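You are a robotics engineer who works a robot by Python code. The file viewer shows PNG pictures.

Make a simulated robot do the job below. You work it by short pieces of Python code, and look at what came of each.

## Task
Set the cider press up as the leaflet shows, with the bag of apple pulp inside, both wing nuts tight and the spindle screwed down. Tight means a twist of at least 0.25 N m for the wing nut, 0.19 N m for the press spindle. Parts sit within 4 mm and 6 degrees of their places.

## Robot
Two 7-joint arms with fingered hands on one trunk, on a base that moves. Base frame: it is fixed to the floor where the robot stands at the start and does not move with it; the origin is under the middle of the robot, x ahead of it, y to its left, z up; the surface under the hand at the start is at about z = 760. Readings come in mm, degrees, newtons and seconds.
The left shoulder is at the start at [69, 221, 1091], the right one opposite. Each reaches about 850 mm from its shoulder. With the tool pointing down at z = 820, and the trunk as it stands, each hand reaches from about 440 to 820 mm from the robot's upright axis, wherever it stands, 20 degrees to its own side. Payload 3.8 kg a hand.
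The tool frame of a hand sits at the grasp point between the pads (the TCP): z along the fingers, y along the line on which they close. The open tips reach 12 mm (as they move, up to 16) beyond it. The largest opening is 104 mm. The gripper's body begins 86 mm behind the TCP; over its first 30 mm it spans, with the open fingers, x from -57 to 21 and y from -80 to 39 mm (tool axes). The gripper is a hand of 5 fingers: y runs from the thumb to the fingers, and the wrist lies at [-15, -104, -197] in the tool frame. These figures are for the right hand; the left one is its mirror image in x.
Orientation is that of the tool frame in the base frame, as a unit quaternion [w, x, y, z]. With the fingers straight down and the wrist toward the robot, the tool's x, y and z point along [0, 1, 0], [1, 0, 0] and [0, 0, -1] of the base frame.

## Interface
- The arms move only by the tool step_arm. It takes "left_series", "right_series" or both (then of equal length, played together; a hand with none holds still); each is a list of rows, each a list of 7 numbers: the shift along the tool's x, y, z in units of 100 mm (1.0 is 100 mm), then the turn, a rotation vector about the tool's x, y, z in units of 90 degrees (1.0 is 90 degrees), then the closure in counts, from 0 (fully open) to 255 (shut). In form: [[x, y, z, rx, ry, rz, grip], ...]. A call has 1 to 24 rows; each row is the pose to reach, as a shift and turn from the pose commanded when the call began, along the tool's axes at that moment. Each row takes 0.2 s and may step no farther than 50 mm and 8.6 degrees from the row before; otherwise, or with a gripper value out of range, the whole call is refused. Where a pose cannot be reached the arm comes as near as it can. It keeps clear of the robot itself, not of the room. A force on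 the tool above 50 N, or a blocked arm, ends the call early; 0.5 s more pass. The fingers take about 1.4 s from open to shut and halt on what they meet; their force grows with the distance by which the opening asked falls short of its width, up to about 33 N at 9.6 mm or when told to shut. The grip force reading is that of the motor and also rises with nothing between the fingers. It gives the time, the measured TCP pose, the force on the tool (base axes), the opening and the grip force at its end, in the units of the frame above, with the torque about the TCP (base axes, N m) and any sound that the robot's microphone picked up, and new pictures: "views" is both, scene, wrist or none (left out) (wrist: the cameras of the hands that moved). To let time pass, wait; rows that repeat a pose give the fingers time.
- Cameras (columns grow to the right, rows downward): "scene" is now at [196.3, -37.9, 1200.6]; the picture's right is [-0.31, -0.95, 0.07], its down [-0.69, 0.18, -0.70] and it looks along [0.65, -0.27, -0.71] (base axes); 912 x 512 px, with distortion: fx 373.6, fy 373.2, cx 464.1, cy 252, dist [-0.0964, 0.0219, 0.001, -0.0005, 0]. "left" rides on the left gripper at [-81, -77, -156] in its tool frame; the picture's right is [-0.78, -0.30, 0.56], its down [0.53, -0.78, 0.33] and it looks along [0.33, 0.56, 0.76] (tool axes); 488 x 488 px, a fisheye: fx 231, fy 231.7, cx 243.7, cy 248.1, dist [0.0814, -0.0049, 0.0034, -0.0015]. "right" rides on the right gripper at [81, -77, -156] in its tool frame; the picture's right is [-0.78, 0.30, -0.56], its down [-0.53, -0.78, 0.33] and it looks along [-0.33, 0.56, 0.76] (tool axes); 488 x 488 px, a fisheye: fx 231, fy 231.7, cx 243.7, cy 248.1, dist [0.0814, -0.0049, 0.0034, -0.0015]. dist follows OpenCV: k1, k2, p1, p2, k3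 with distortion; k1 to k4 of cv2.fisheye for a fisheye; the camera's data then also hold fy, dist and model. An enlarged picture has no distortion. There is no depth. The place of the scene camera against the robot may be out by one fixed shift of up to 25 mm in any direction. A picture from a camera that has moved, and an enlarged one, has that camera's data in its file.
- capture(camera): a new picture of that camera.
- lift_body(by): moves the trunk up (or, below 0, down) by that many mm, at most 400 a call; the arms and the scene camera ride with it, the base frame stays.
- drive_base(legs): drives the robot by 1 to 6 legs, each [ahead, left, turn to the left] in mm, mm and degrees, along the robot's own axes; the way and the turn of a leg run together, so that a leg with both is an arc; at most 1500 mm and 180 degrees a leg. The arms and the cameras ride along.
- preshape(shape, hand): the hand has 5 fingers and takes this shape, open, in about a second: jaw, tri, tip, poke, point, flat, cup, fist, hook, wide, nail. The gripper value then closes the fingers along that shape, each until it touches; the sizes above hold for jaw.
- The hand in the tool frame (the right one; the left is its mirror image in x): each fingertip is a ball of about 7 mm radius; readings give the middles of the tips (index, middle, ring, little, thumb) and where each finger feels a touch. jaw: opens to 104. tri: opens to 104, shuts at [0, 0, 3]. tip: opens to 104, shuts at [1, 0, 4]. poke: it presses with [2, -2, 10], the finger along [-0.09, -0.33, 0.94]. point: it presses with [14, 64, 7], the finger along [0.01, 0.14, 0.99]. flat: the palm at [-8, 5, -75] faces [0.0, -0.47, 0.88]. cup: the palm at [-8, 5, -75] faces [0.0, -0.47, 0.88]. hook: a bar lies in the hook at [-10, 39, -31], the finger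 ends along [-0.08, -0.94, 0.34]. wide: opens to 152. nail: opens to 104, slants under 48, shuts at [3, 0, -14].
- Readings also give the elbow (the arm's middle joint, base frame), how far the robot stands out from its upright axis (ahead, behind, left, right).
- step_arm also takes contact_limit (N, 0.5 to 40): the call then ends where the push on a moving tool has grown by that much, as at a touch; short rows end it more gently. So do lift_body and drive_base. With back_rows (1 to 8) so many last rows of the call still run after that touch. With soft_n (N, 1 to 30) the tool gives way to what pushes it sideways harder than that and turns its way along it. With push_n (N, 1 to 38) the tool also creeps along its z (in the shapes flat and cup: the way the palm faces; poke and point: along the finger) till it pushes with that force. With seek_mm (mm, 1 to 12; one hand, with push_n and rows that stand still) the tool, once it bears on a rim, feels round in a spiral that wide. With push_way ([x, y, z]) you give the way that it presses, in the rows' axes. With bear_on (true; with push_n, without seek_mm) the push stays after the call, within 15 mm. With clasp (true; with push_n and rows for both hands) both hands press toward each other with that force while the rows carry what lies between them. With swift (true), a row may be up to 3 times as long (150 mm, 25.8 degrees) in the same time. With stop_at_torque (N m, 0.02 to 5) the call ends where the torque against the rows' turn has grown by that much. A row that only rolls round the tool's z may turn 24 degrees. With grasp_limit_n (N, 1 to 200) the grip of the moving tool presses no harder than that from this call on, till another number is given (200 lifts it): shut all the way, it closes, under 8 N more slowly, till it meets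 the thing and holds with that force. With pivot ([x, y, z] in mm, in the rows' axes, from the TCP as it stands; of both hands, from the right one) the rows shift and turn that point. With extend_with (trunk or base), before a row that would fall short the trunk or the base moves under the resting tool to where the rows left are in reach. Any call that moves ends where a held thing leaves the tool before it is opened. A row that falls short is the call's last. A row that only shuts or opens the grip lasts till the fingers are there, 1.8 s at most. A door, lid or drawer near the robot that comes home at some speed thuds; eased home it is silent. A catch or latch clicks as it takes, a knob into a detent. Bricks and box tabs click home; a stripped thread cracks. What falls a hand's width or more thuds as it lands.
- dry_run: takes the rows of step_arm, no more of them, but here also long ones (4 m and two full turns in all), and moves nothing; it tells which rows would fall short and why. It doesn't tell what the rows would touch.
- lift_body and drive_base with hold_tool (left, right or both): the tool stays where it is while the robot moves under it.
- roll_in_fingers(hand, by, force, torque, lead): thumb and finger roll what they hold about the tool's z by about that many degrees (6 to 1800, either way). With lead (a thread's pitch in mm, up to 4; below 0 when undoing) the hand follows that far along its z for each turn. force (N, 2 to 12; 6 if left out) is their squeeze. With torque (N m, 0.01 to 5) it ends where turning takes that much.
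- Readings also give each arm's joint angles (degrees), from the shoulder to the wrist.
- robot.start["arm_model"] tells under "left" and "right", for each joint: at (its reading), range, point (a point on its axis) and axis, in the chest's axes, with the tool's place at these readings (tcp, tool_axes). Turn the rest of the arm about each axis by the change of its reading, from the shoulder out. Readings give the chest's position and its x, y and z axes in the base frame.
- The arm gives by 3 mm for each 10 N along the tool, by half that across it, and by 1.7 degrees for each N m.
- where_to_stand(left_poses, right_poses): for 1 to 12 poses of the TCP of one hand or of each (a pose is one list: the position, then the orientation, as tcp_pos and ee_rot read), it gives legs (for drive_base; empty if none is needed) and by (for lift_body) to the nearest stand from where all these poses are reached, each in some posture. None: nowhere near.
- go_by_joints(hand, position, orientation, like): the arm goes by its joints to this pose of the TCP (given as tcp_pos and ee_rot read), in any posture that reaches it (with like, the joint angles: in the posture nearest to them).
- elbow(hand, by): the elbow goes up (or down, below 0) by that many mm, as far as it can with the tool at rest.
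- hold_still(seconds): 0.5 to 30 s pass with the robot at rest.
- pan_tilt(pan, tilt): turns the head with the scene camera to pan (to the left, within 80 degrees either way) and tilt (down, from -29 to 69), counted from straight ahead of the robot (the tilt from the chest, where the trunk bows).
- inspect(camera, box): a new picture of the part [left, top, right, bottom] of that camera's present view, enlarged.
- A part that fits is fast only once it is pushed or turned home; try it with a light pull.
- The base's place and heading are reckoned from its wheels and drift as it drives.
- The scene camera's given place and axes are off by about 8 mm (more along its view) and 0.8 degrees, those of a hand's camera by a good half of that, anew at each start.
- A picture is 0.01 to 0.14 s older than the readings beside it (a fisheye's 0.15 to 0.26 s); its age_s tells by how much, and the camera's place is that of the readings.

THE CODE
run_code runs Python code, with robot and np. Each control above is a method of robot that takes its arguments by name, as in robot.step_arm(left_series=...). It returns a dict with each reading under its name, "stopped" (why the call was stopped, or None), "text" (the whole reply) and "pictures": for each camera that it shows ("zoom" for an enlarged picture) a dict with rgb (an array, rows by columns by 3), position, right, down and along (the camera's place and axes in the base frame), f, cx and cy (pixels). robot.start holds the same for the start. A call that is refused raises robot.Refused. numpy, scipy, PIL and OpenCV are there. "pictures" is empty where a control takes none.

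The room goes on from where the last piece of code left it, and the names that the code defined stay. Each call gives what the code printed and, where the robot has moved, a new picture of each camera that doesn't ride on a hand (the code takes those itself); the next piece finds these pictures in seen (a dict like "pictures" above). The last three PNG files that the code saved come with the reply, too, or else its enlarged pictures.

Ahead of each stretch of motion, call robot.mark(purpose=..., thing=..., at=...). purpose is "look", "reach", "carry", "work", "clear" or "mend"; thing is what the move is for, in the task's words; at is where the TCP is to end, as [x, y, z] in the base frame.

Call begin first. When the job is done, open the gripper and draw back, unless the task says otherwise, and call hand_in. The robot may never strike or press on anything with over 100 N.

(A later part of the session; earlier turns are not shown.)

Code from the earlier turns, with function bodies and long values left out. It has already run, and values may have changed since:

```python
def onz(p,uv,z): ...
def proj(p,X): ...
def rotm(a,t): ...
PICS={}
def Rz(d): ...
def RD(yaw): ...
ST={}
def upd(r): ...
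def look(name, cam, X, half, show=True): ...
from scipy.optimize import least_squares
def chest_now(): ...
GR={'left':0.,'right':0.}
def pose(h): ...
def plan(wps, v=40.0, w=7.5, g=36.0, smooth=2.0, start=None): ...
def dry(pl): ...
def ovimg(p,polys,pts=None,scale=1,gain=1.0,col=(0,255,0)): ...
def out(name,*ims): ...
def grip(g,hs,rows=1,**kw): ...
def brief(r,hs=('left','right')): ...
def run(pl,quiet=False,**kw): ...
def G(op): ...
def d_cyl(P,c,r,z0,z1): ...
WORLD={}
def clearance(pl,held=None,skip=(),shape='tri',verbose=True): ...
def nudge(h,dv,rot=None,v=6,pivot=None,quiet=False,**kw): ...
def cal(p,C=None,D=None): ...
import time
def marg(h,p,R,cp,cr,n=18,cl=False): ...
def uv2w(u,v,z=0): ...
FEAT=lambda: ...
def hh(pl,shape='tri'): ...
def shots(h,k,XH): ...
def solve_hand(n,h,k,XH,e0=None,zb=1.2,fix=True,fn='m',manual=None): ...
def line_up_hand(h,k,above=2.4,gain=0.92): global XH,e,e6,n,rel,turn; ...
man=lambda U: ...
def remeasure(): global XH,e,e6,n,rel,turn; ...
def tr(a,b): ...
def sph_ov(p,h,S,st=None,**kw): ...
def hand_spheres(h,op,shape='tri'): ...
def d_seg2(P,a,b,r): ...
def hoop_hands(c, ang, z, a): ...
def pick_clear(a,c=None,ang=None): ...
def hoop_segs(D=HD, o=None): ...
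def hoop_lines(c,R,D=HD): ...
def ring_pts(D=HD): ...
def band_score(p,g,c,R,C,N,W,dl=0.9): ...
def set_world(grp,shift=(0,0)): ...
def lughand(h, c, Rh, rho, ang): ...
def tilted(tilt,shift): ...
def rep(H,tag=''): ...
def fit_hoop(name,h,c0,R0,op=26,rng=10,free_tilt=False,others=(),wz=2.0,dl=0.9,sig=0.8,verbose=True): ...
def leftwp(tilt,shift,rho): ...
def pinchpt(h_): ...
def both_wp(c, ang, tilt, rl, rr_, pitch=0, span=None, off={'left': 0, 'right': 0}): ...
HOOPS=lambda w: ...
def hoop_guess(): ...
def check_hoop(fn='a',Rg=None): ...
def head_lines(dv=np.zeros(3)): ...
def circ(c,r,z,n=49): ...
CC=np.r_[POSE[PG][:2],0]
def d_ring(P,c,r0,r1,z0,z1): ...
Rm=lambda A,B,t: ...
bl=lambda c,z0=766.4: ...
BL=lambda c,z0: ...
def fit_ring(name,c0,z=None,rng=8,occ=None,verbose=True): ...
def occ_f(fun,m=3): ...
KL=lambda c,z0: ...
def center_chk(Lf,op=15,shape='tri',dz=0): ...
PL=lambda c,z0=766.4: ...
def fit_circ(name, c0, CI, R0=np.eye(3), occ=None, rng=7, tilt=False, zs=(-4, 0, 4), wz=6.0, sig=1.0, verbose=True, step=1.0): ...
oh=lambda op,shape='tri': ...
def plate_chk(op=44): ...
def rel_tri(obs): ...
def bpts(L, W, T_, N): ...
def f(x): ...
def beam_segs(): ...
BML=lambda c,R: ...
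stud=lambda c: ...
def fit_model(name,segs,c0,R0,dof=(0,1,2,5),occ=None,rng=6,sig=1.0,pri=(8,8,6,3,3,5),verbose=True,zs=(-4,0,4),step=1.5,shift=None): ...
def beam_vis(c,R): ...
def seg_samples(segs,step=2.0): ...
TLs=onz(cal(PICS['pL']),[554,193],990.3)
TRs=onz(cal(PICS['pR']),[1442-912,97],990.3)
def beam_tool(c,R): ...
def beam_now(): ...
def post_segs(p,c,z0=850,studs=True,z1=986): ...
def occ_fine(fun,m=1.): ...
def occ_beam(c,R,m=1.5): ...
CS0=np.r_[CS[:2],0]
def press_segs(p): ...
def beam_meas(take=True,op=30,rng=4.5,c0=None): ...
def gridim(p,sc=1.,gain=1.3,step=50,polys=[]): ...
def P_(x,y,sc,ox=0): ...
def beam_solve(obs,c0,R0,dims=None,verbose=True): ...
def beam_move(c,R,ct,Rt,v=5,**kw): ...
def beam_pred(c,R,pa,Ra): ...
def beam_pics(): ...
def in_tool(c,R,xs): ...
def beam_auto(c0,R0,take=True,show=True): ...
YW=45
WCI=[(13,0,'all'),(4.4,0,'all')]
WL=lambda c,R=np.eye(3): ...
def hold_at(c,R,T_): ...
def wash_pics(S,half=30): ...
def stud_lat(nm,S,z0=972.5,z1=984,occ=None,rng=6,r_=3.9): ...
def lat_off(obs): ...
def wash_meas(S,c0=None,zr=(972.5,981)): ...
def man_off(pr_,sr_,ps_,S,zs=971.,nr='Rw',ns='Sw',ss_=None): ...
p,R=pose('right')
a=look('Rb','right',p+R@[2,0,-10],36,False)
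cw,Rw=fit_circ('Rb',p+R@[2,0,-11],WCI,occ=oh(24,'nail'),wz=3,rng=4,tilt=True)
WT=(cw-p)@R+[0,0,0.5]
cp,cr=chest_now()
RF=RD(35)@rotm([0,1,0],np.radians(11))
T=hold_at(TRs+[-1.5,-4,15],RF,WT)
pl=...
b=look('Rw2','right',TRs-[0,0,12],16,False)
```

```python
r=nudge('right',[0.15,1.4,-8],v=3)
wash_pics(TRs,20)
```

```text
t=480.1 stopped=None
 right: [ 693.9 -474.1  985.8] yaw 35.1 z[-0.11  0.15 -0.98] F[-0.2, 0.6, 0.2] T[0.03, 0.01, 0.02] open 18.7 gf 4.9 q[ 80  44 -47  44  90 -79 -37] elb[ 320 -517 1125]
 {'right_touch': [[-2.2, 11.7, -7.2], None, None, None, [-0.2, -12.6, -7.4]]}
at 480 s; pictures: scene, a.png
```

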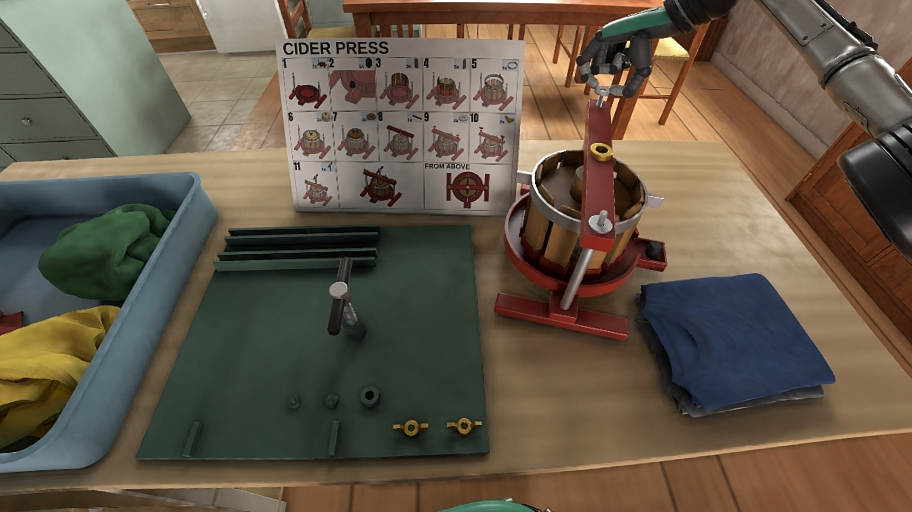

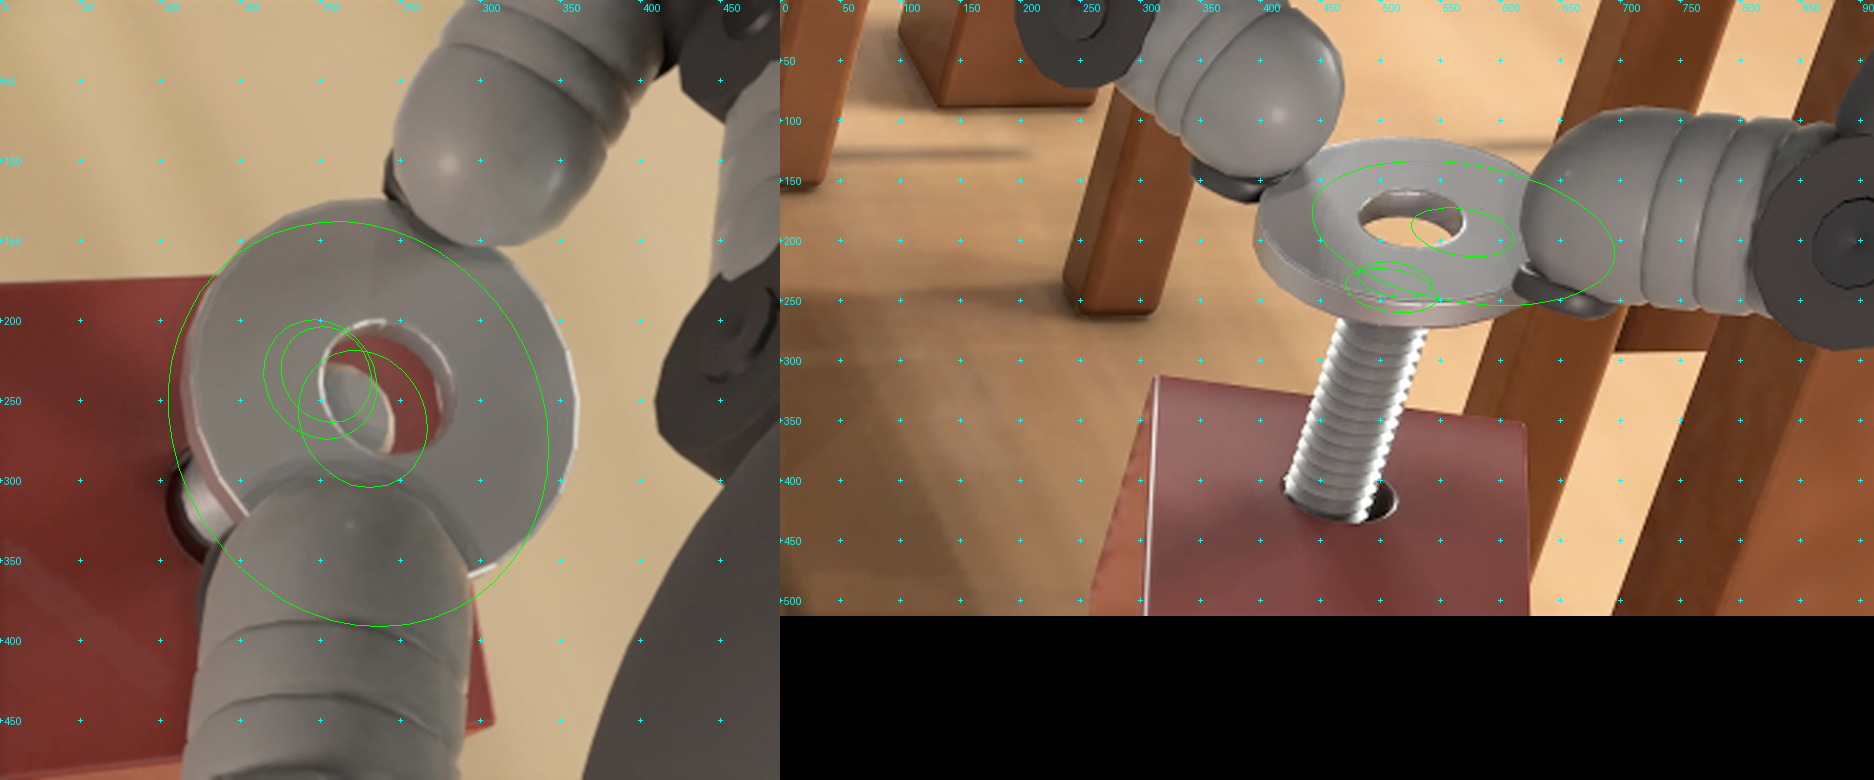

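```python
x,Z=man_off(P_(389,388,1.6),P_(338,423,1.6),P_(1412,218,1.2,780),TRs,zs=989.5)
if np.linalg.norm(x)<2:
    p,R=pose('right');d_=np.r_[-x,0]
    r=run(plan([{'right':(p+d_+[0,0,-1],R,None),'v':1},{'right':(p+d_+[0,0,-9],R,None),'v':2},{'right':(p+d_+[0,0,-21],R,None),'v':3.5}],smooth=1),contact_limit=3)
    wash_pics(TRs-[0,0,8],24)
```

```text
part - stud [ 0.76 -0.01] z [996.3 995.5] stud in hand frame [ 693.  -474.6  989.5] [ 693.7 -471.8  990.3]
t=482.4 stopped=None
 right: [ 693.7 -472.7  963.7] yaw 35.1 z[-0.11  0.16 -0.98] F[0.9, 1.3, -0.2] T[0.02, 0.03, 0.01] open 18.5 gf 5.5 q[ 77  44 -46  45  90 -78 -38] elb[ 314 -517 1114]
 {'right_touch': [[-1.0, 13.2, -7.9], None, None, None, [-0.9, -10.6, -7.3]]}
at 482 s; pictures: scene, a.png
```

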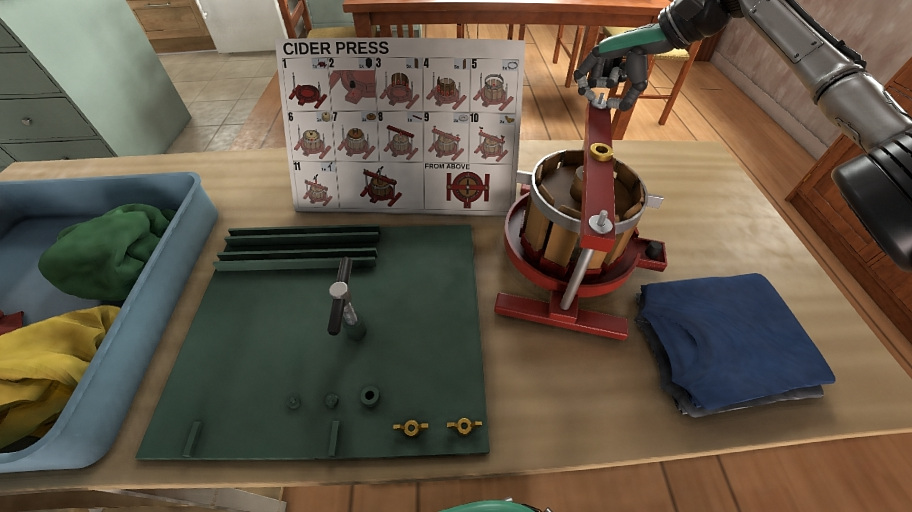

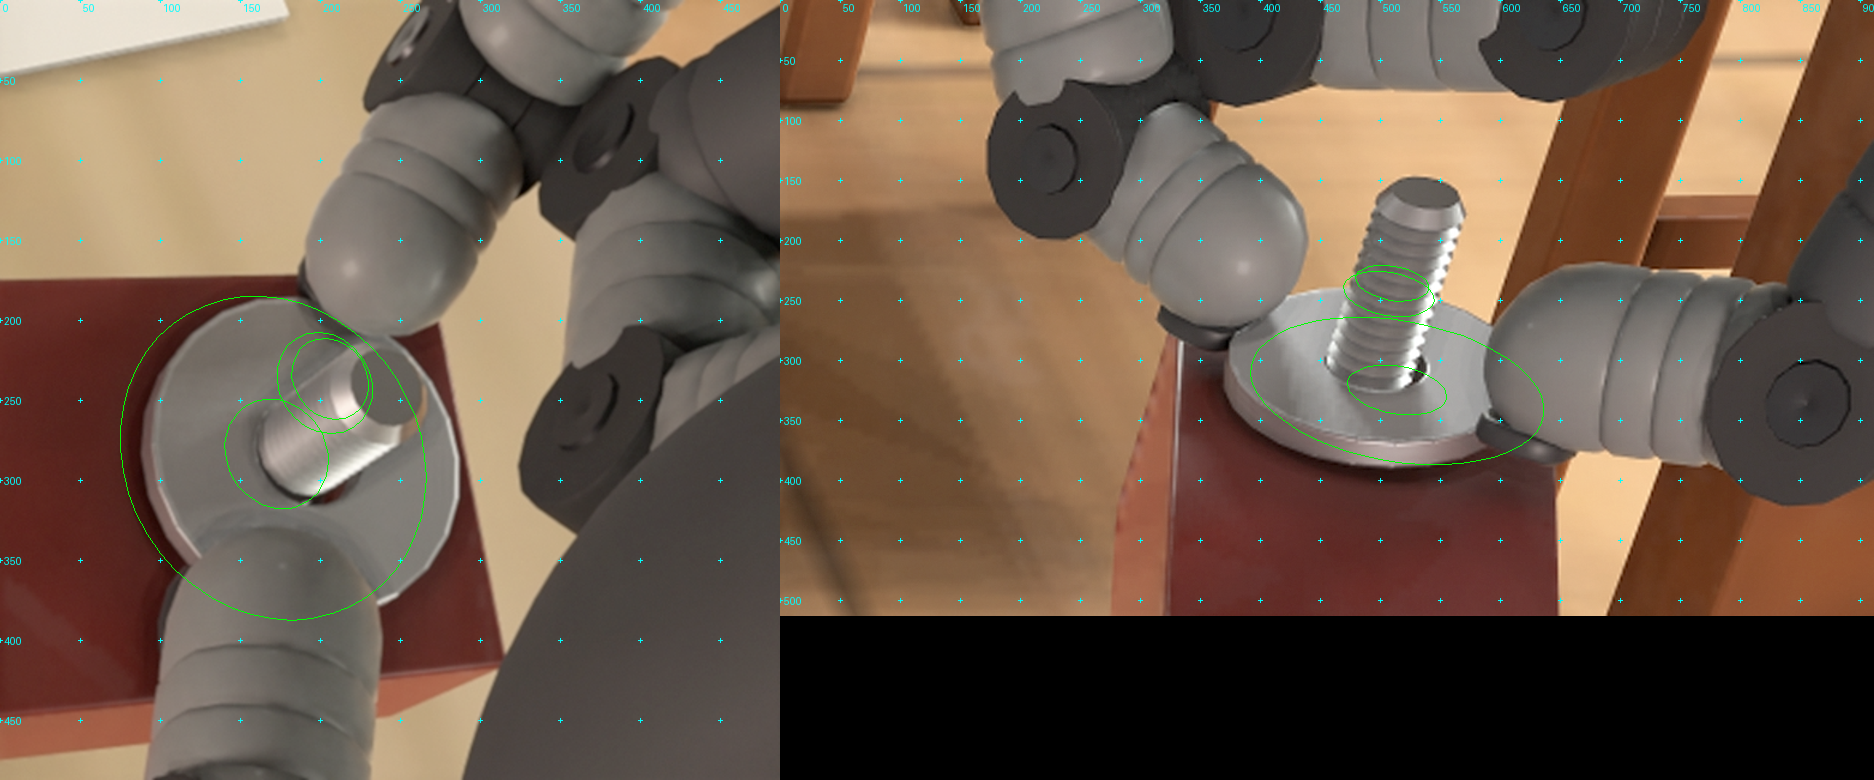

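```python
c_=look('nuts','scene',uv2w(347,-90,775),70,False);pn=cal(c_)
N1=onz(pn,[248,317],778);N2=onz(pn,[645,298],778);print(N1,N2)
out('a',gridim(pn,1.8,polys=[circ(N1,8,778),circ(N2,8,778),circ(N1,8,766.4),circ(N2,8,766.4)]))
cp,cr=chest_now();Y=np.arange(-150,211,20);print('yaw ',Y)
for dz in(0,80,160):
    print('trunk',dz)
    for n_,c in(('n1',np.r_[N1[:2],778]),('n2',np.r_[N2[:2],778]),('near',TLs+[0,0,5]),('far',TRs+[0,0,5]),('mid',CS0+[0,0,1060])):
        print(n_.ljust(4),np.array([round(marg('right',c,RD(y),cp+[0,0,dz],cr,12)) for y in Y]))
```

```text
[ 334.59 -112.93  778.  ] [ 324.01 -176.97  778.  ]
yaw  [-150 -130 -110  -90  -70  -50  -30  -10   10   30   50   70   90  110  130  150  170  190  210]
trunk 0
n1   [24 18 16  7  1  6 11 17 12 10 11 14 20 27 34 40 32 35 24]
n2   [28 20 14 10  6 15 12  7  4  3  5  9 15 21 27 33 28 29 28]
near [ 8 -1  1 11 14  7  2  1  3  8 15 23 26 32 23 14 12 12  8]
far  [-1 -1 -1 19 21 33 45 42 49 49 42 -1 -1 -1 -1 -1 -1 -1 -1]
mid  [-1 -1  4 12 13 16 28 31 31 37 36 29 24 18  4  1 -1  1 -1]
trunk 80
n1   [27 19 14  5  0 11 23 29 24 23 23 26 32 38 45 43 32 34 27]
n2   [31 23 17 10  8 13 25 20 17 16 18 21 27 33 39 44 32 29 31]
near [11 -1 -1 10 14  8  3  2  4  9 16 24 32 38 30 19 10 15 11]
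far  [-1 -1 -1 20 27 39 48 50 57 57 45 -1 -1 -1 -1 -1 -1 -1 -1]
mid  [-1  6 11 17 12 19 29 28 31 38 43 35 27 25 12  9  4  4 -1]
trunk 160
n1   [24 19  9  6 14 19 25 37 40 38 39 42 47 53 51 44 34 28 24]
n2   [31 21 11  6 14 26 34 36 33 32 34 37 42 48 54 48 36 29 31]
near [11  1 -1  6 13 14  9  8 10 14 21 29 37 42 36 24 15 16 11]
far  [-1 -1 -1 27 34 45 50 59 66 55 36 -1 -1 -1 -1 -1 -1 -1 -1]
mid  [-1  9 17 17 13 25 30 30 33 40 48 42 30 30 17 12 10  5 -1]
at 482 s; pictures: a.png
```

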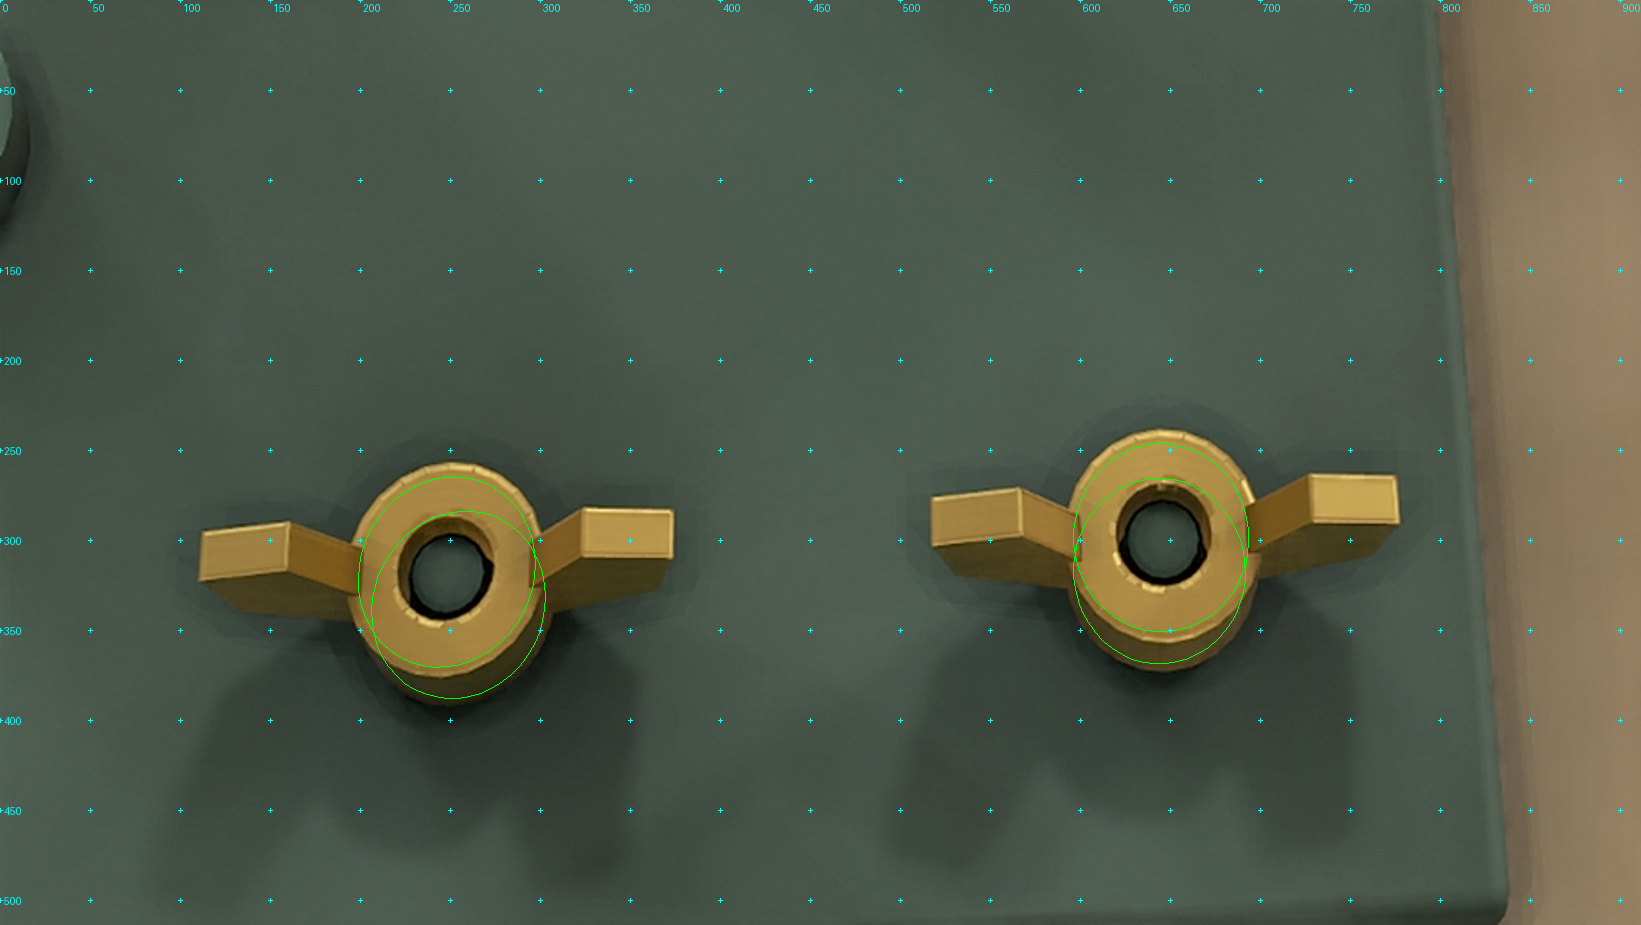

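```python
O1={'c':(446,571),'a':(201,531),'b':(290,520),'cc':(288,569),'d':(199,581),'e':(583,507),'f':(674,509),'g':(674,558),'h':(581,557)}
O2={'c':(1163,536),'a':(931,495),'b':(1020,487),'cc':(1022,536),'d':(932,546),'e':(1309,473),'f':(1398,475),'g':(1400,523),'h':(1310,523)}
def npts(ro,ri,t,h): return {'c':(0,0,0),'a':(ro,-t,h),'b':(ri,-t,h),'cc':(ri,t,h),'d':(ro,t,h),'e':(-ri,-t,h),'f':(-ro,-t,h),'g':(-ro,t,h),'h':(-ri,t,h)}
def f(x):
    d=npts(*x[6:]);return np.concatenate([(proj(pn,np.r_[x[i:i+2],777]+np.array([d[k] for k in O])@Rz(x[i+2]).T)-(np.array(list(O.values()))+.5)/1.8+.5).ravel() for i,O in((0,O1),(3,O2))])
s=least_squares(f,np.r_[N1[:2],80,N2[:2],80,20,13,2,10]);print(s.x,np.abs(s.fun).max());NX=s.x
N1=np.r_[NX[:2],777];N2=np.r_[NX[3:5],777]
robot.mark(purpose='clear',thing='washer',at=list(pose('right')[0]+[0,0,140]))
r=grip(G(37),['right'])
r=upd(robot.lift_body(by=140));brief(r,['right','left']);print(ST['chest position'],ST['trunk travel left (down, up)'])
b=look('Sb','scene',CC+[0,0,970],190,False);out('a',ovimg(cal(b),stud(TLs)+stud(TRs),gain=1.3,scale=1.6))
```

```text
[ 334.91 -112.89   80.55  324.25 -177.25   80.54   21.06   13.01    2.07    9.83] 2.3688244682644495
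t=483.9 stopped=None
 right: [ 693.8 -472.8  964.1] yaw 35.1 z[-0.11  0.15 -0.98] F[-0.1, -0.5, -0.2] T[0.02, -0.01, 0.01] open 37.3 gf 0.1 q[ 77  44 -46  45  90 -78 -38] elb[ 314 -517 1114]
 {'left_mean force': [0.16, -0.11, 0.06], 'right_mean force': [-0.19, -0.05, 0.14]}
t=486.3 stopped=None
 right: [ 693.3 -473.7 1103.3] yaw 34.8 z[-0.11  0.16 -0.98] F[0.5, 0.8, -0.3] T[0.01, 0.02, 0.0] open 37.3 gf 0.1 q[ 80  27 -17  14  58 -80 -53] elb[ 332 -453 1298]
 left: [ 402.8  379.4 1150.2] yaw 19.8 z[-0.01 -0.   -1.  ] F[-0.7, -0.1, -0.2] T[-0.02, -0.02, 0.01] open 22.3 gf 0.0 q[ 45 116 -51 121  82 -47  39] elb[ -21  374 1408]
[15.2, -119.8, 1319.4] [-388.0, 69.0]
at 486 s; pictures: scene, a.png
```

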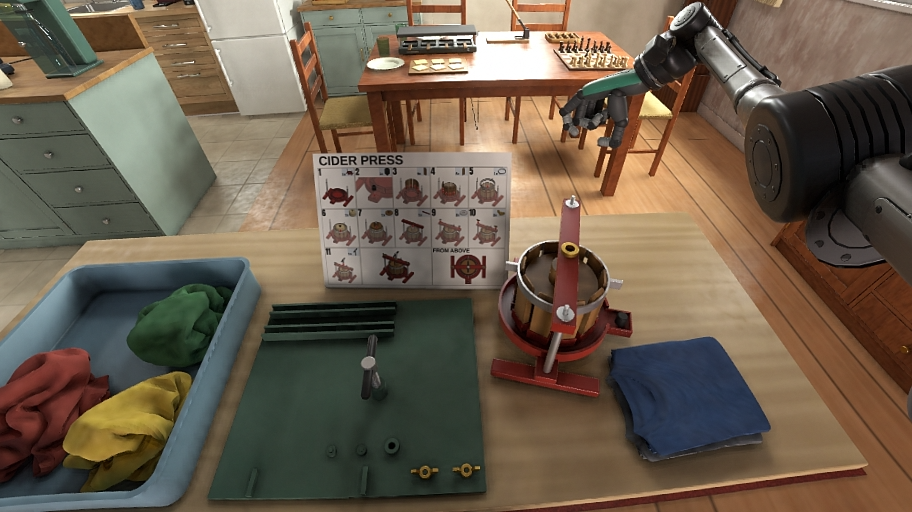

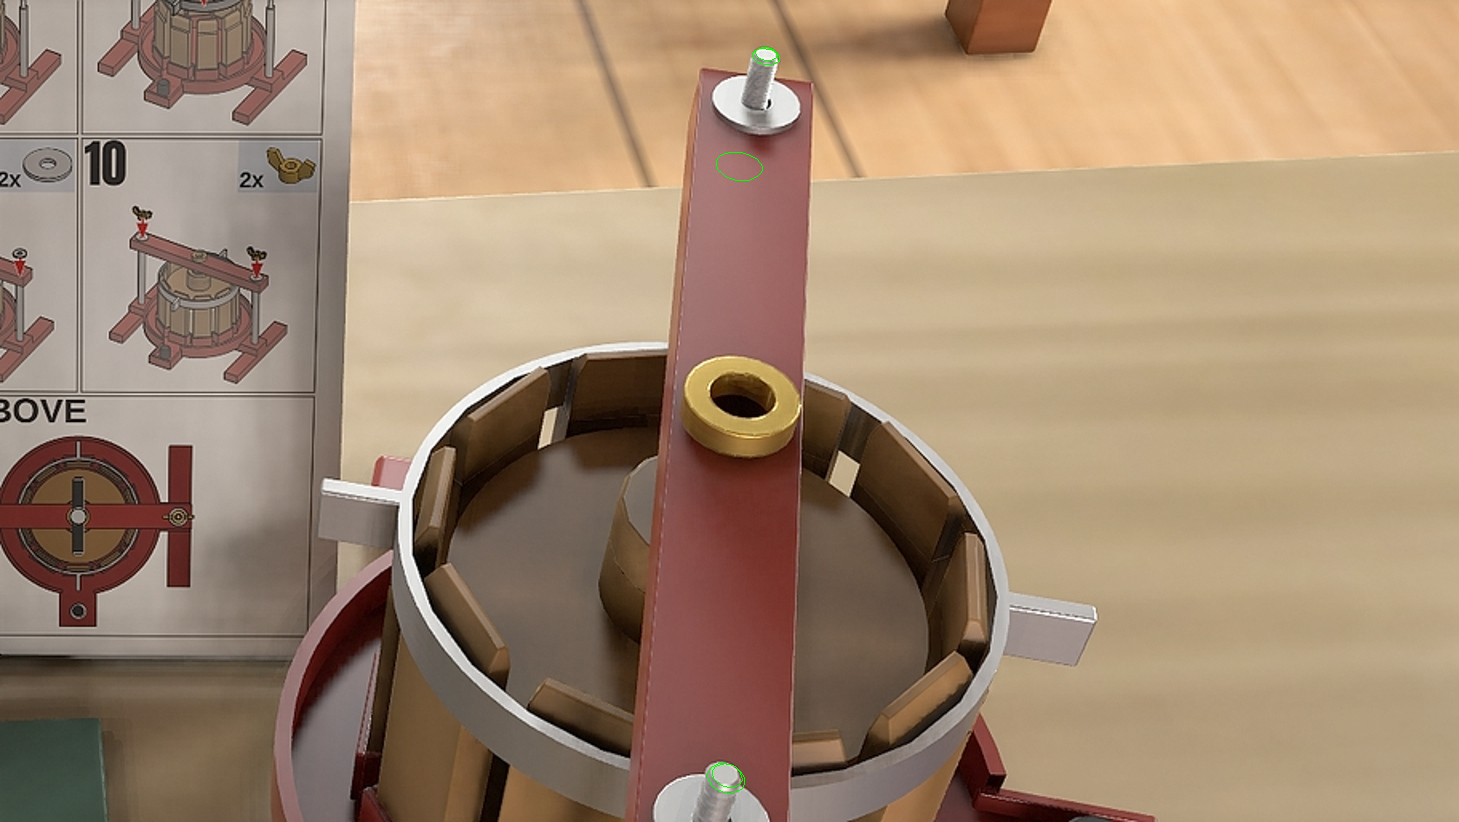

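```python
cp,cr=chest_now();print(cp,np.round(cr,2));Y=np.arange(-150,211,20);print('yaw ',Y)
for n_,c in(('n1',np.r_[N1[:2],778]),('n2',np.r_[N2[:2],778]),('near',TLs+[0,0,5]),('far',TRs+[0,0,5]),('mid',CS0+[0,0,1060])):
    print(n_.ljust(4),np.array([round(marg('right',c,RD(y),cp,cr,12)) for y in Y]))
a1=look('pL','scene',TLs-[0,0,10],40,False);a2=look('pR','scene',TRs-[0,0,10],50,False)
out('b',gridim(cal(a1),1.,polys=stud(TLs)[:2]),gridim(cal(a2),1.,polys=stud(TRs)[:2]))
```

```text
[  15.2 -119.8 1319.4] [[ 1.   -0.03  0.01]
 [ 0.03  1.    0.  ]
 [-0.01 -0.    1.  ]]
yaw  [-150 -130 -110  -90  -70  -50  -30  -10   10   30   50   70   90  110  130  150  170  190  210]
n1   [21 14  4  5 12 19 24 36 40 39 40 44 49 55 49 42 32 26 21]
n2   [28 18  8  3 12 24 34 36 33 33 35 39 44 51 57 46 34 30 28]
near [ 7 -1 -1 10 15 16 14 12 14 19 26 34 42 41 32 21 15 18  7]
far  [-1 -1 -1 -1 37 47 51 60 56 42 -1 -1 -1 -1 -1 -1 -1 -1 -1]
mid  [ 5 10 16 19 15 25 37 36 40 46 49 40 29 26 11  4 -1  4  5]
at 486 s; pictures: b.png
```

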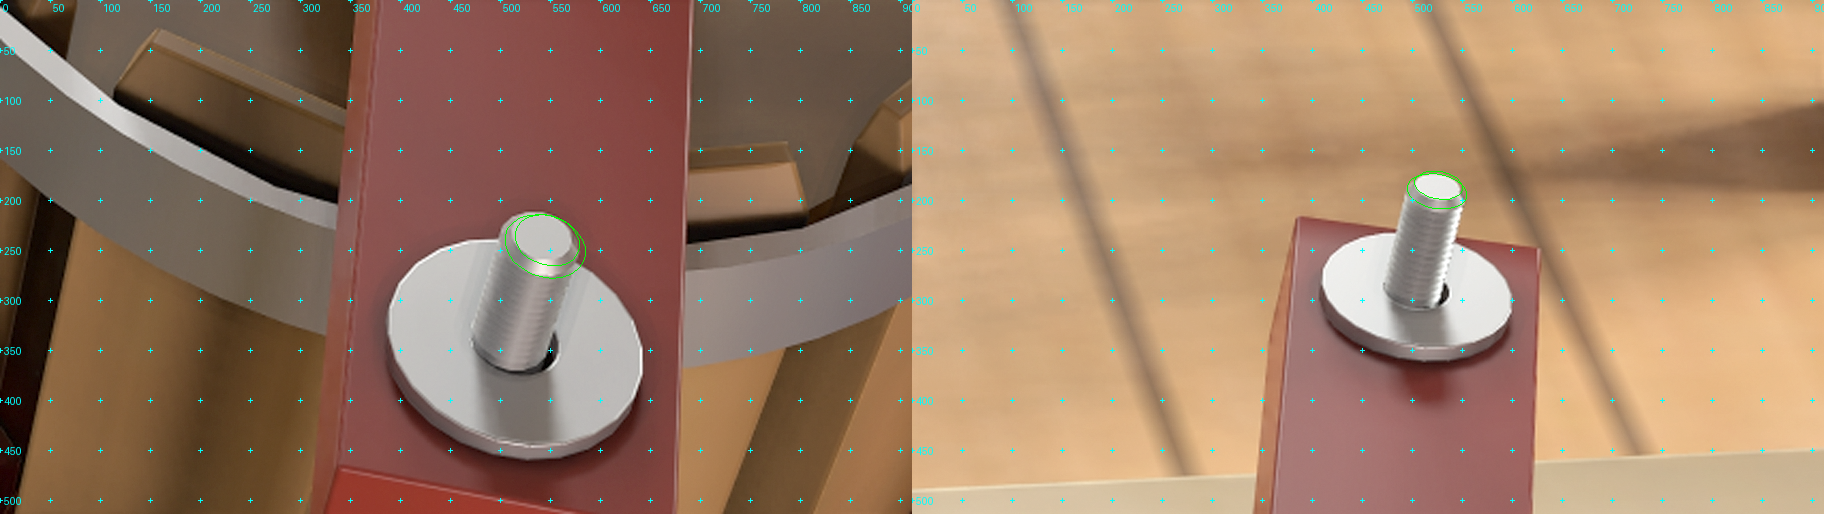

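```python
p,R=pose('right');YN1=NX[2]+90;HO=np.array([-2,-4,0]);H1=np.r_[N1[:2],812]+HO
WORLD['postL']=lambda P:np.minimum(d_cyl(P,TLs,7,780,948),d_cyl(P,TLs,4,780,990.3));WORLD['postR']=lambda P:np.minimum(d_cyl(P,TRs,7,780,948),d_cyl(P,TRs,4,780,990.3))
pl=plan([{'right':(np.array([560,-320,1070.]),RD(65),None)},{'right':(np.array([400,-150,950.]),RD(125),None)},{'right':(H1+[8,-2,45],RD(YN1-6),None)},{'right':(H1,RD(YN1),None),'v':28}])
clearance(pl,shape='nail');dry(pl)
robot.mark(purpose='reach',thing='wing nut',at=list(H1-[0,0,33]))
r=run(pl)
r=upd(robot.preshape(shape='tri',hand='right'));GR['right']=0
NR,NT,NH=9.,2.1,9.9
def nut_segs(p=None):
    L=[circ([0,0],NR-0.3,0,33),circ([0,0],4.5,0,21)]
    for s in(1,-1):
        Q=np.array([(s*21,-NT,NH),(s*13,-NT,NH),(s*13,NT,NH),(s*21,NT,NH),(s*21,-NT,NH)]);L+=[Q[i:i+2] for i in range(4)]
        L+=[np.array([(s*13,t,NH),(s*7.5,t,0)]) for t in(NT,-NT)]
    return L
NS=nut_segs();NL=lambda c,R:[c+l@R.T for l in NS]+[c+circ([0,0],NR,-10.5)@R.T]
time.sleep(0.3);a=look('Rb','right',N1+HO,40,False)
cn,Rn=fit_model('Rb',NS,N1+HO+[0,0,2],Rz(NX[2]),occ=oh(104),rng=6,step=1.,zs=(0,),pri=(8,8,3,3,3,3))
out('a',ovimg(cal(a),NL(cn,Rn),gain=1.3,scale=1.8))
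```

```text
clear: r-leaflet 71@3[  2  35 -13] | r-spindle 72@23[ -33  -45 -122] | r-beam 79@10[  1 -25   3] | r-postL 81@10[  1 -25   3] | r-postR 104@2[ 2 25  3]
23 rows; every row is in reach
right fingertips at the last pose, as now bent (base frame): [[307.0, -115.0, 827.0], [339.0, -109.0, 860.0], [344.0, -94.0, 868.0], [348.0, -83.0, 875.0], [359.0, -123.0, 828.0]]
t=491.3 stopped=None
 right: [ 332.8 -117.3  813.3] yaw 170.8 z[-0. -0. -1.] F[-0.5, -0.4, -0.3] T[-0.02, -0.03, -0.01] open 37.3 gf 0.1 q[  35   12  -65   74   69  -98 -116] elb[ 236 -371 1082]
Rb fit [ 0.16 -0.34 -2.01 -0.02] -> [ 333.1 -117.2  777. ] score 0.46 [96]
at 493 s; pictures: scene, a.png
```

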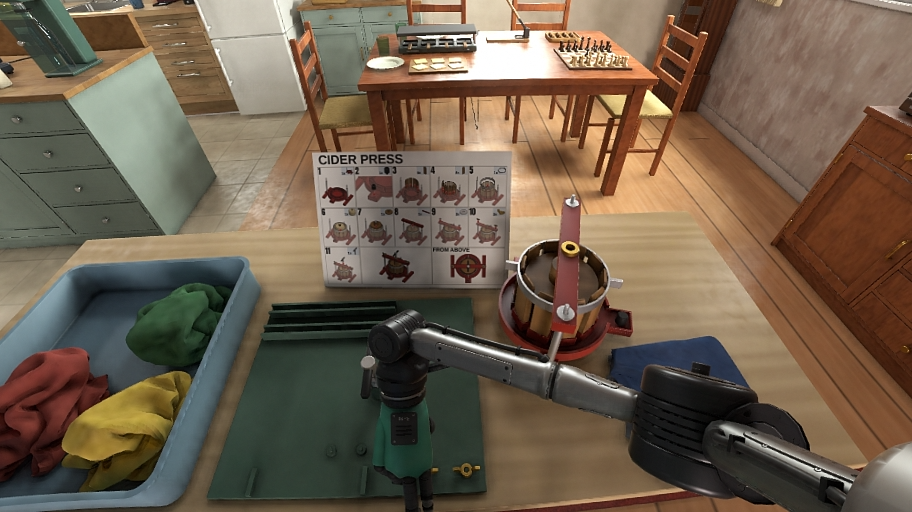

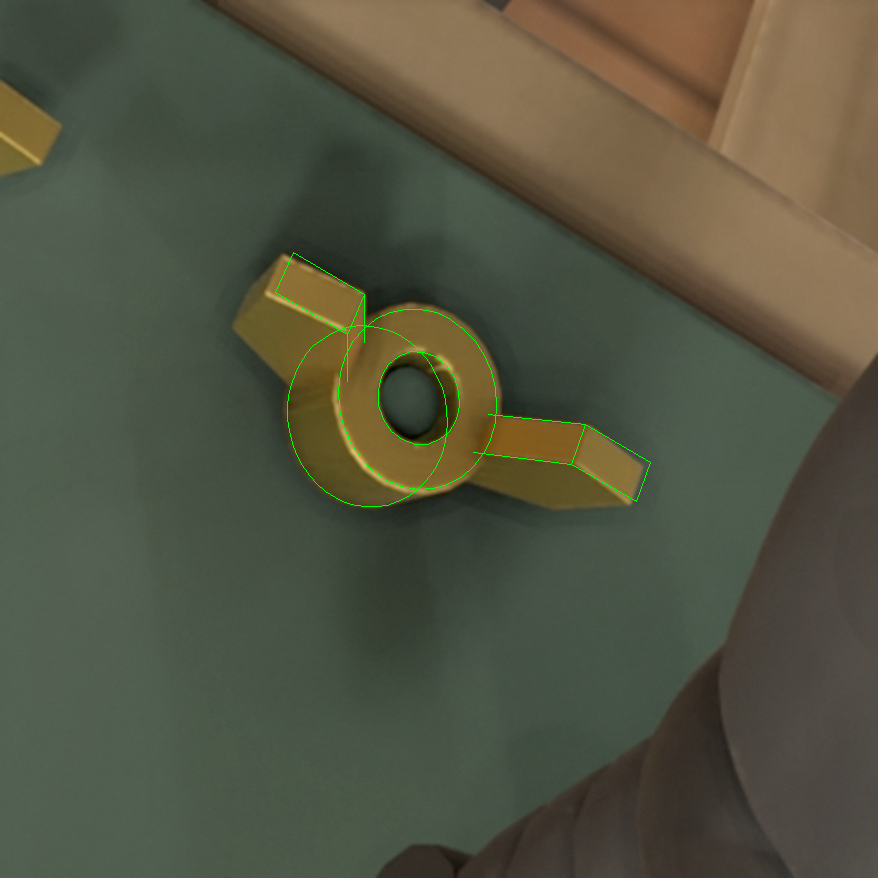

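```python
K=np.r_[cn[:2],779.5]+RD(YN1)@[0,1,0]*0
r=run(plan([{'right':(K+[0,0,16],RD(YN1),G(50))},{'right':(K+[0,0,4],RD(YN1),G(32)),'v':8}],g=32))
p,R=pose('right');r=run(plan([{'right':(np.r_[K[:2],774.],RD(YN1),None)}],v=3,smooth=1),contact_limit=3)
time.sleep(0.3);a=look('Rb','right',cn,36,False);p,R=pose('right')
cn,Rn=fit_model('Rb',NS,cn,Rn,occ=oh(32),rng=3,step=1.,zs=(0,),pri=(8,8,2,3,3,3));print((cn-p)@R,ST['right_fingertips'])
out('a',ovimg(cal(a),NL(cn,Rn),gain=1.3,scale=1.8))
```

```text
t=494.6 stopped=None
 right: [ 333.1 -116.6  783.6] yaw 170.3 z[-0. -0. -1.] F[-0.2, -0.5, 0.0] T[0.0, 0.02, -0.03] open 34.2 gf 4.9 q[  34   10  -65   67   68  -95 -120] elb[ 236 -356 1081]
t=495.8 stopped=stopped in row 4 (right hand): the force on the tool changed by as much as was asked; the commanded pose now lies on the row's line, as far along as the tool got
 right: [ 333.3 -116.9  781.3] yaw 170.3 z[-0. -0. -1.] F[-0.5, -0.6, 0.6] T[0.0, 0.04, 0.01] open 33.8 gf 0.0 q[  34   10  -66   66   68  -95 -120] elb[ 234 -357 1081]
 {'right_touch': [[12.4, 24.2, 11.6], None, None, None, [4.1, -24.9, 12.0]]}
Rb fit [1.44 0.75 1.78 0.3 ] -> [ 334.5 -116.5  778.8] score 0.48 [89]
[-0.62 -1.12  2.53] [[8.2, 23.5, 4.0], [-9.2, 23.4, 3.6], [-25.1, -7.5, -54.5], [-35.6, -6.8, -62.2], [0.7, -22.6, 1.0]]
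at 496 s; pictures: scene, a.png
```

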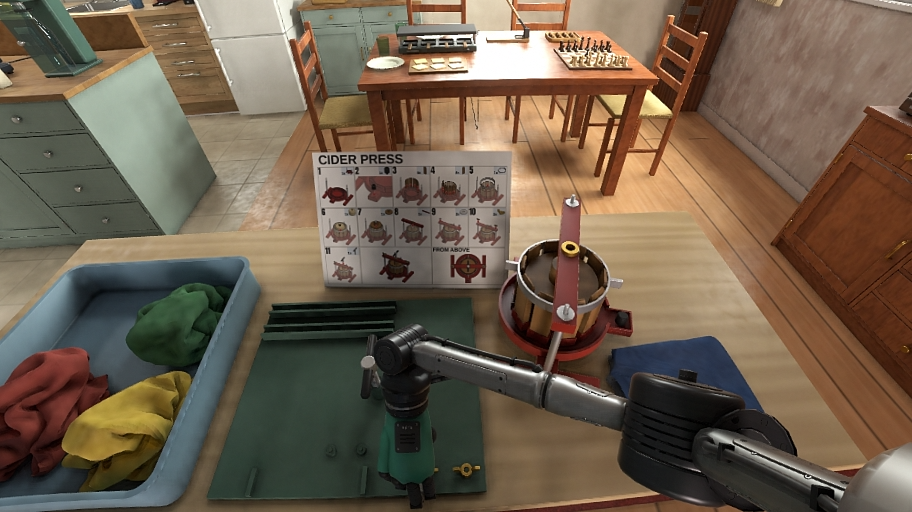

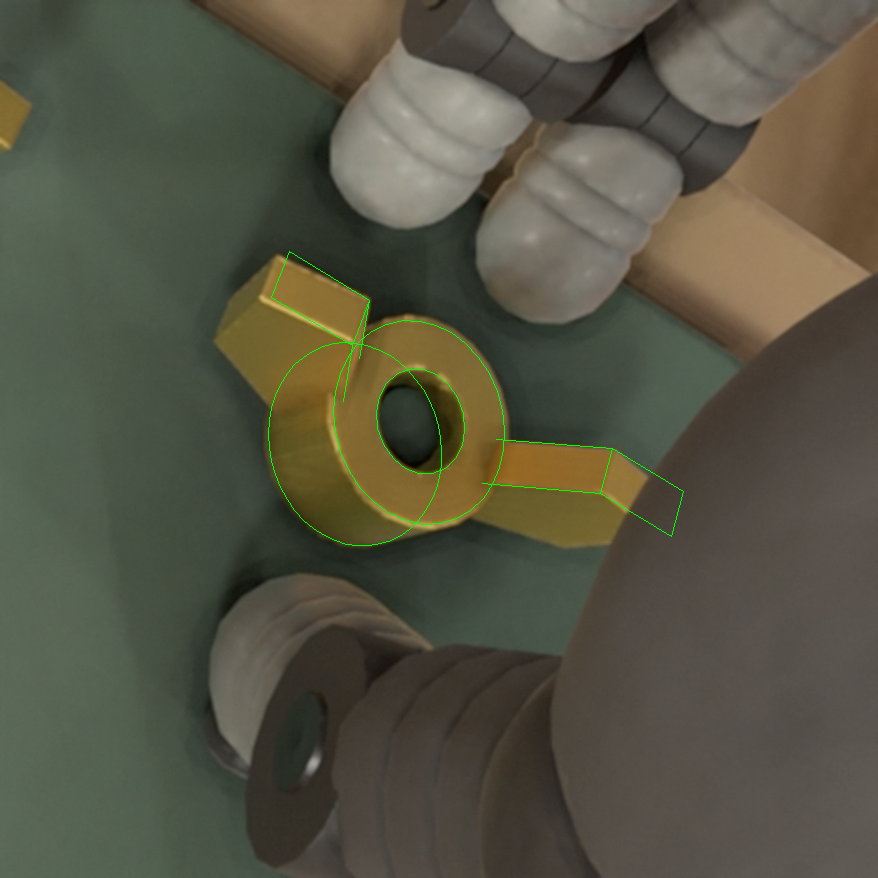

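```python
r=grip(255,['right'],rows=2,grasp_limit_n=9);print(ST['right_fingertips'])
robot.mark(purpose='carry',thing='wing nut',at=list(TLs+[0,0,14]))
p,R=pose('right');r=run(plan([{'right':(p+[0,0,30],R,None)}],v=8,smooth=1))
time.sleep(0.3);p1,R1=pose('right');print(ST['right_fingertips'])
a=look('Rb','right',p1+R1@[0,0,3],36,False);cn,Rn=fit_model('Rb',NS,cn+p1-p,Rn,dof=range(6),occ=oh(16),rng=3,step=1.,zs=(0,),pri=(8,8,2,8,8,8));print((cn-p1)@R1,np.round(R1.T@Rn,2))
out('a',ovimg(cal(a),NL(cn,Rn),gain=1.3,scale=1.8))
```

```text
t=497.5 stopped=None
 right: [ 333.7 -117.1  781.3] yaw 170.3 z[ 0. -0. -1.] F[0.5, -0.6, 2.0] T[0.02, -0.03, 0.0] open 12.3 gf 6.2 q[  34   10  -66   66   68  -95 -120] elb[ 234 -357 1081]
 {'left_mean force': [0.03, -0.06, 0.09], 'right_mean force': [0.58, -0.33, 2.76], 'right_touch': [[5.1, 6.9, 3.1], [-7.1, 7.1, 3.6], None, None, [-0.4, -9.1, 4.3]]}
[[8.3, 10.3, 2.5], [-8.8, 11.8, 4.1], [-25.8, -7.3, -59.2], [-36.4, -7.7, -65.0], [-0.4, -14.5, 2.4]]
t=498.9 stopped=None
 right: [ 332.6 -118.2  810.9] yaw 170.3 z[ 0. -0. -1.] F[-0.3, 0.4, -0.5] T[-0.03, -0.02, -0.01] open 8.5 gf 6.4 q[  35   12  -64   73   69  -98 -116] elb[ 238 -368 1083]
 {'right_touch': [[5.3, 7.4, 4.4], [-7.8, 7.1, 4.2], None, None, [-0.8, -9.2, 2.3]]}
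[[8.6, 9.9, 3.8], [-8.0, 12.1, 4.6], [-25.0, -4.6, -65.3], [-36.9, -4.8, -70.9], [-0.5, -14.2, 3.6]]
Rb fit [ 0.51  0.56 -0.17 -0.62  2.83  0.7 ] -> [ 333.9 -117.   808.2] score 0.49 [48]
[-1.39 -1.09  2.7 ] [[-1.    0.02 -0.05]
 [ 0.02  1.    0.01]
 [ 0.05  0.01 -1.  ]]
at 499 s; pictures: scene, a.png
```

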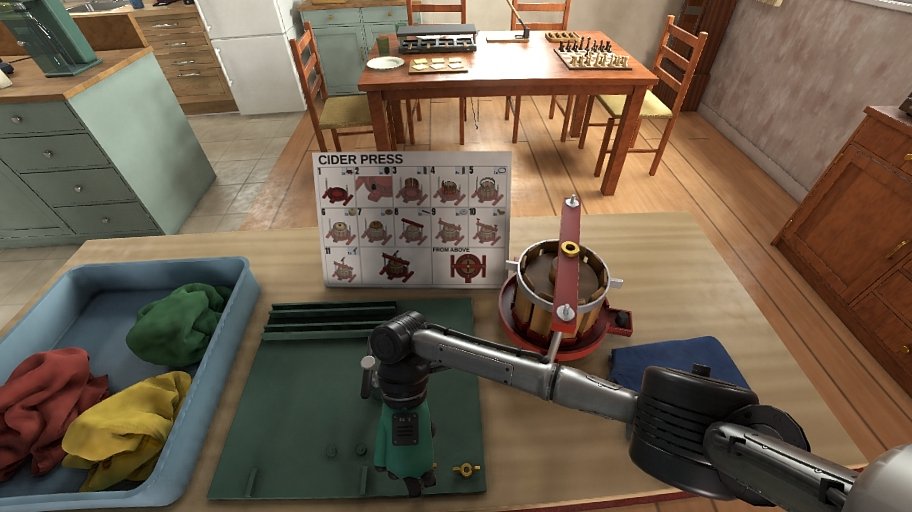

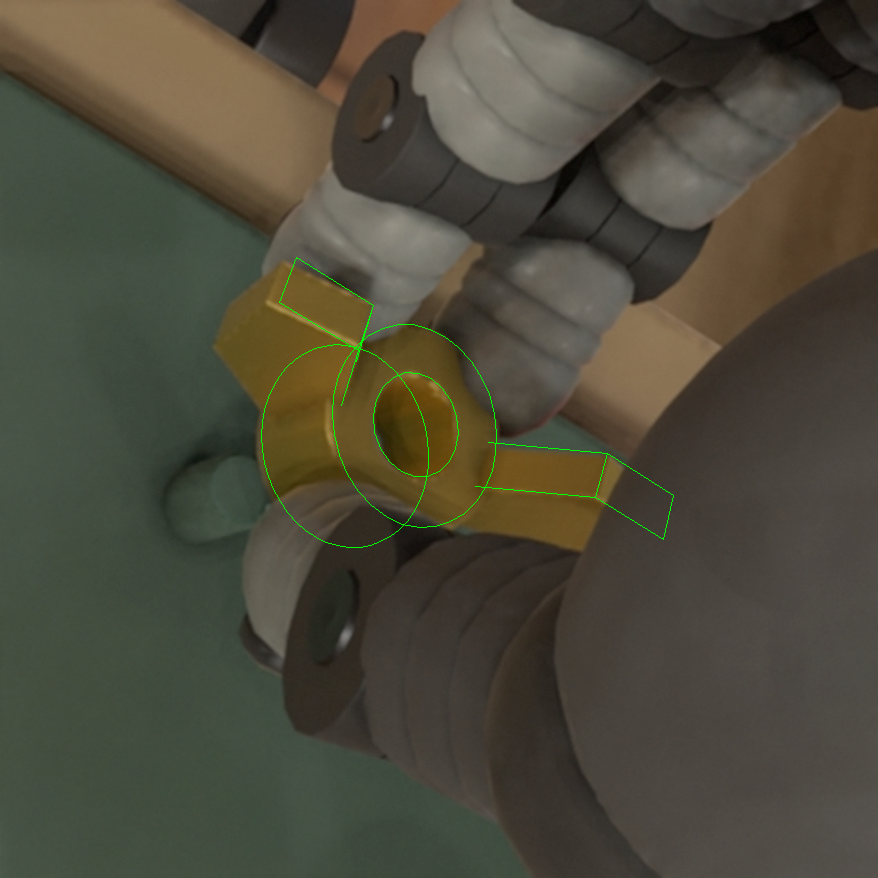

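```python
NTc=np.array([-1.1,-0.8,2.7]);NTR=np.diag([-1.,1,-1]);YS=72
p,R=pose('right');T=hold_at(TLs+[-1,-3,10.5+8],RD(YS),NTc)
pl=plan([{'right':(p+[10,-5,80],RD(YN1-15),None),'v':40},{'right':(np.array([400,-215,1000.]),RD(118),None),'v':44},{'right':(T+[-10,40,22],RD(86),None),'v':40},{'right':(T+[0,4,8],RD(YS),None),'v':25},{'right':(T,RD(YS),None),'v':10}],smooth=2)
clearance(pl,held=(10,np.array([(0,0,7,9),(17,0,-3,6),(-17,0,-3,6)])));dry(pl);r=run(pl)
def nut_pics(S,half=30):
    time.sleep(0.4);p,R=pose('right');c=p+R@NTc
    a=look('Rw','right',S+[0,0,6],half+4,False);b=look('Sw','scene',S+[0,0,8],half+22,False)
    out('a',gridim(cal(a),1.6,gain=1.5,polys=stud(S)[:2]),gridim(cal(b),1.2,gain=1.5,polys=stud(S)[:2]))
nut_pics(TLs)
```

```text
clear: r-postL 5@17[0 0 7] | r-beam 26@17[0 0 7] | r-spindle 74@1[ -33  -45 -122] | r-placed 85@17[0 0 7] | r-boss 117@17[-17   0  -3]
17 rows; every row is in reach
right fingertips at the last pose, as now bent (base frame): [[444.0, -343.0, 1006.0], [461.0, -346.0, 1005.0], [472.0, -368.0, 1075.0], [483.0, -371.0, 1080.0], [445.0, -368.0, 1007.0]]
t=502.8 stopped=None
 right: [ 450.3 -355.2 1012.5] yaw 72.4 z[-0.    0.01 -1.  ] F[0.6, 0.6, 0.5] T[0.0, 0.0, 0.0] open 8.7 gf 6.3 q[ 10  53  -8 110  84 -79 -48] elb[ 126 -566 1143]
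 {'right_touch': [[4.0, 6.8, 4.5], [-6.4, 6.8, 3.5], None, None, [-1.8, -9.2, 4.1]]}
at 503 s; pictures: scene, a.png
```

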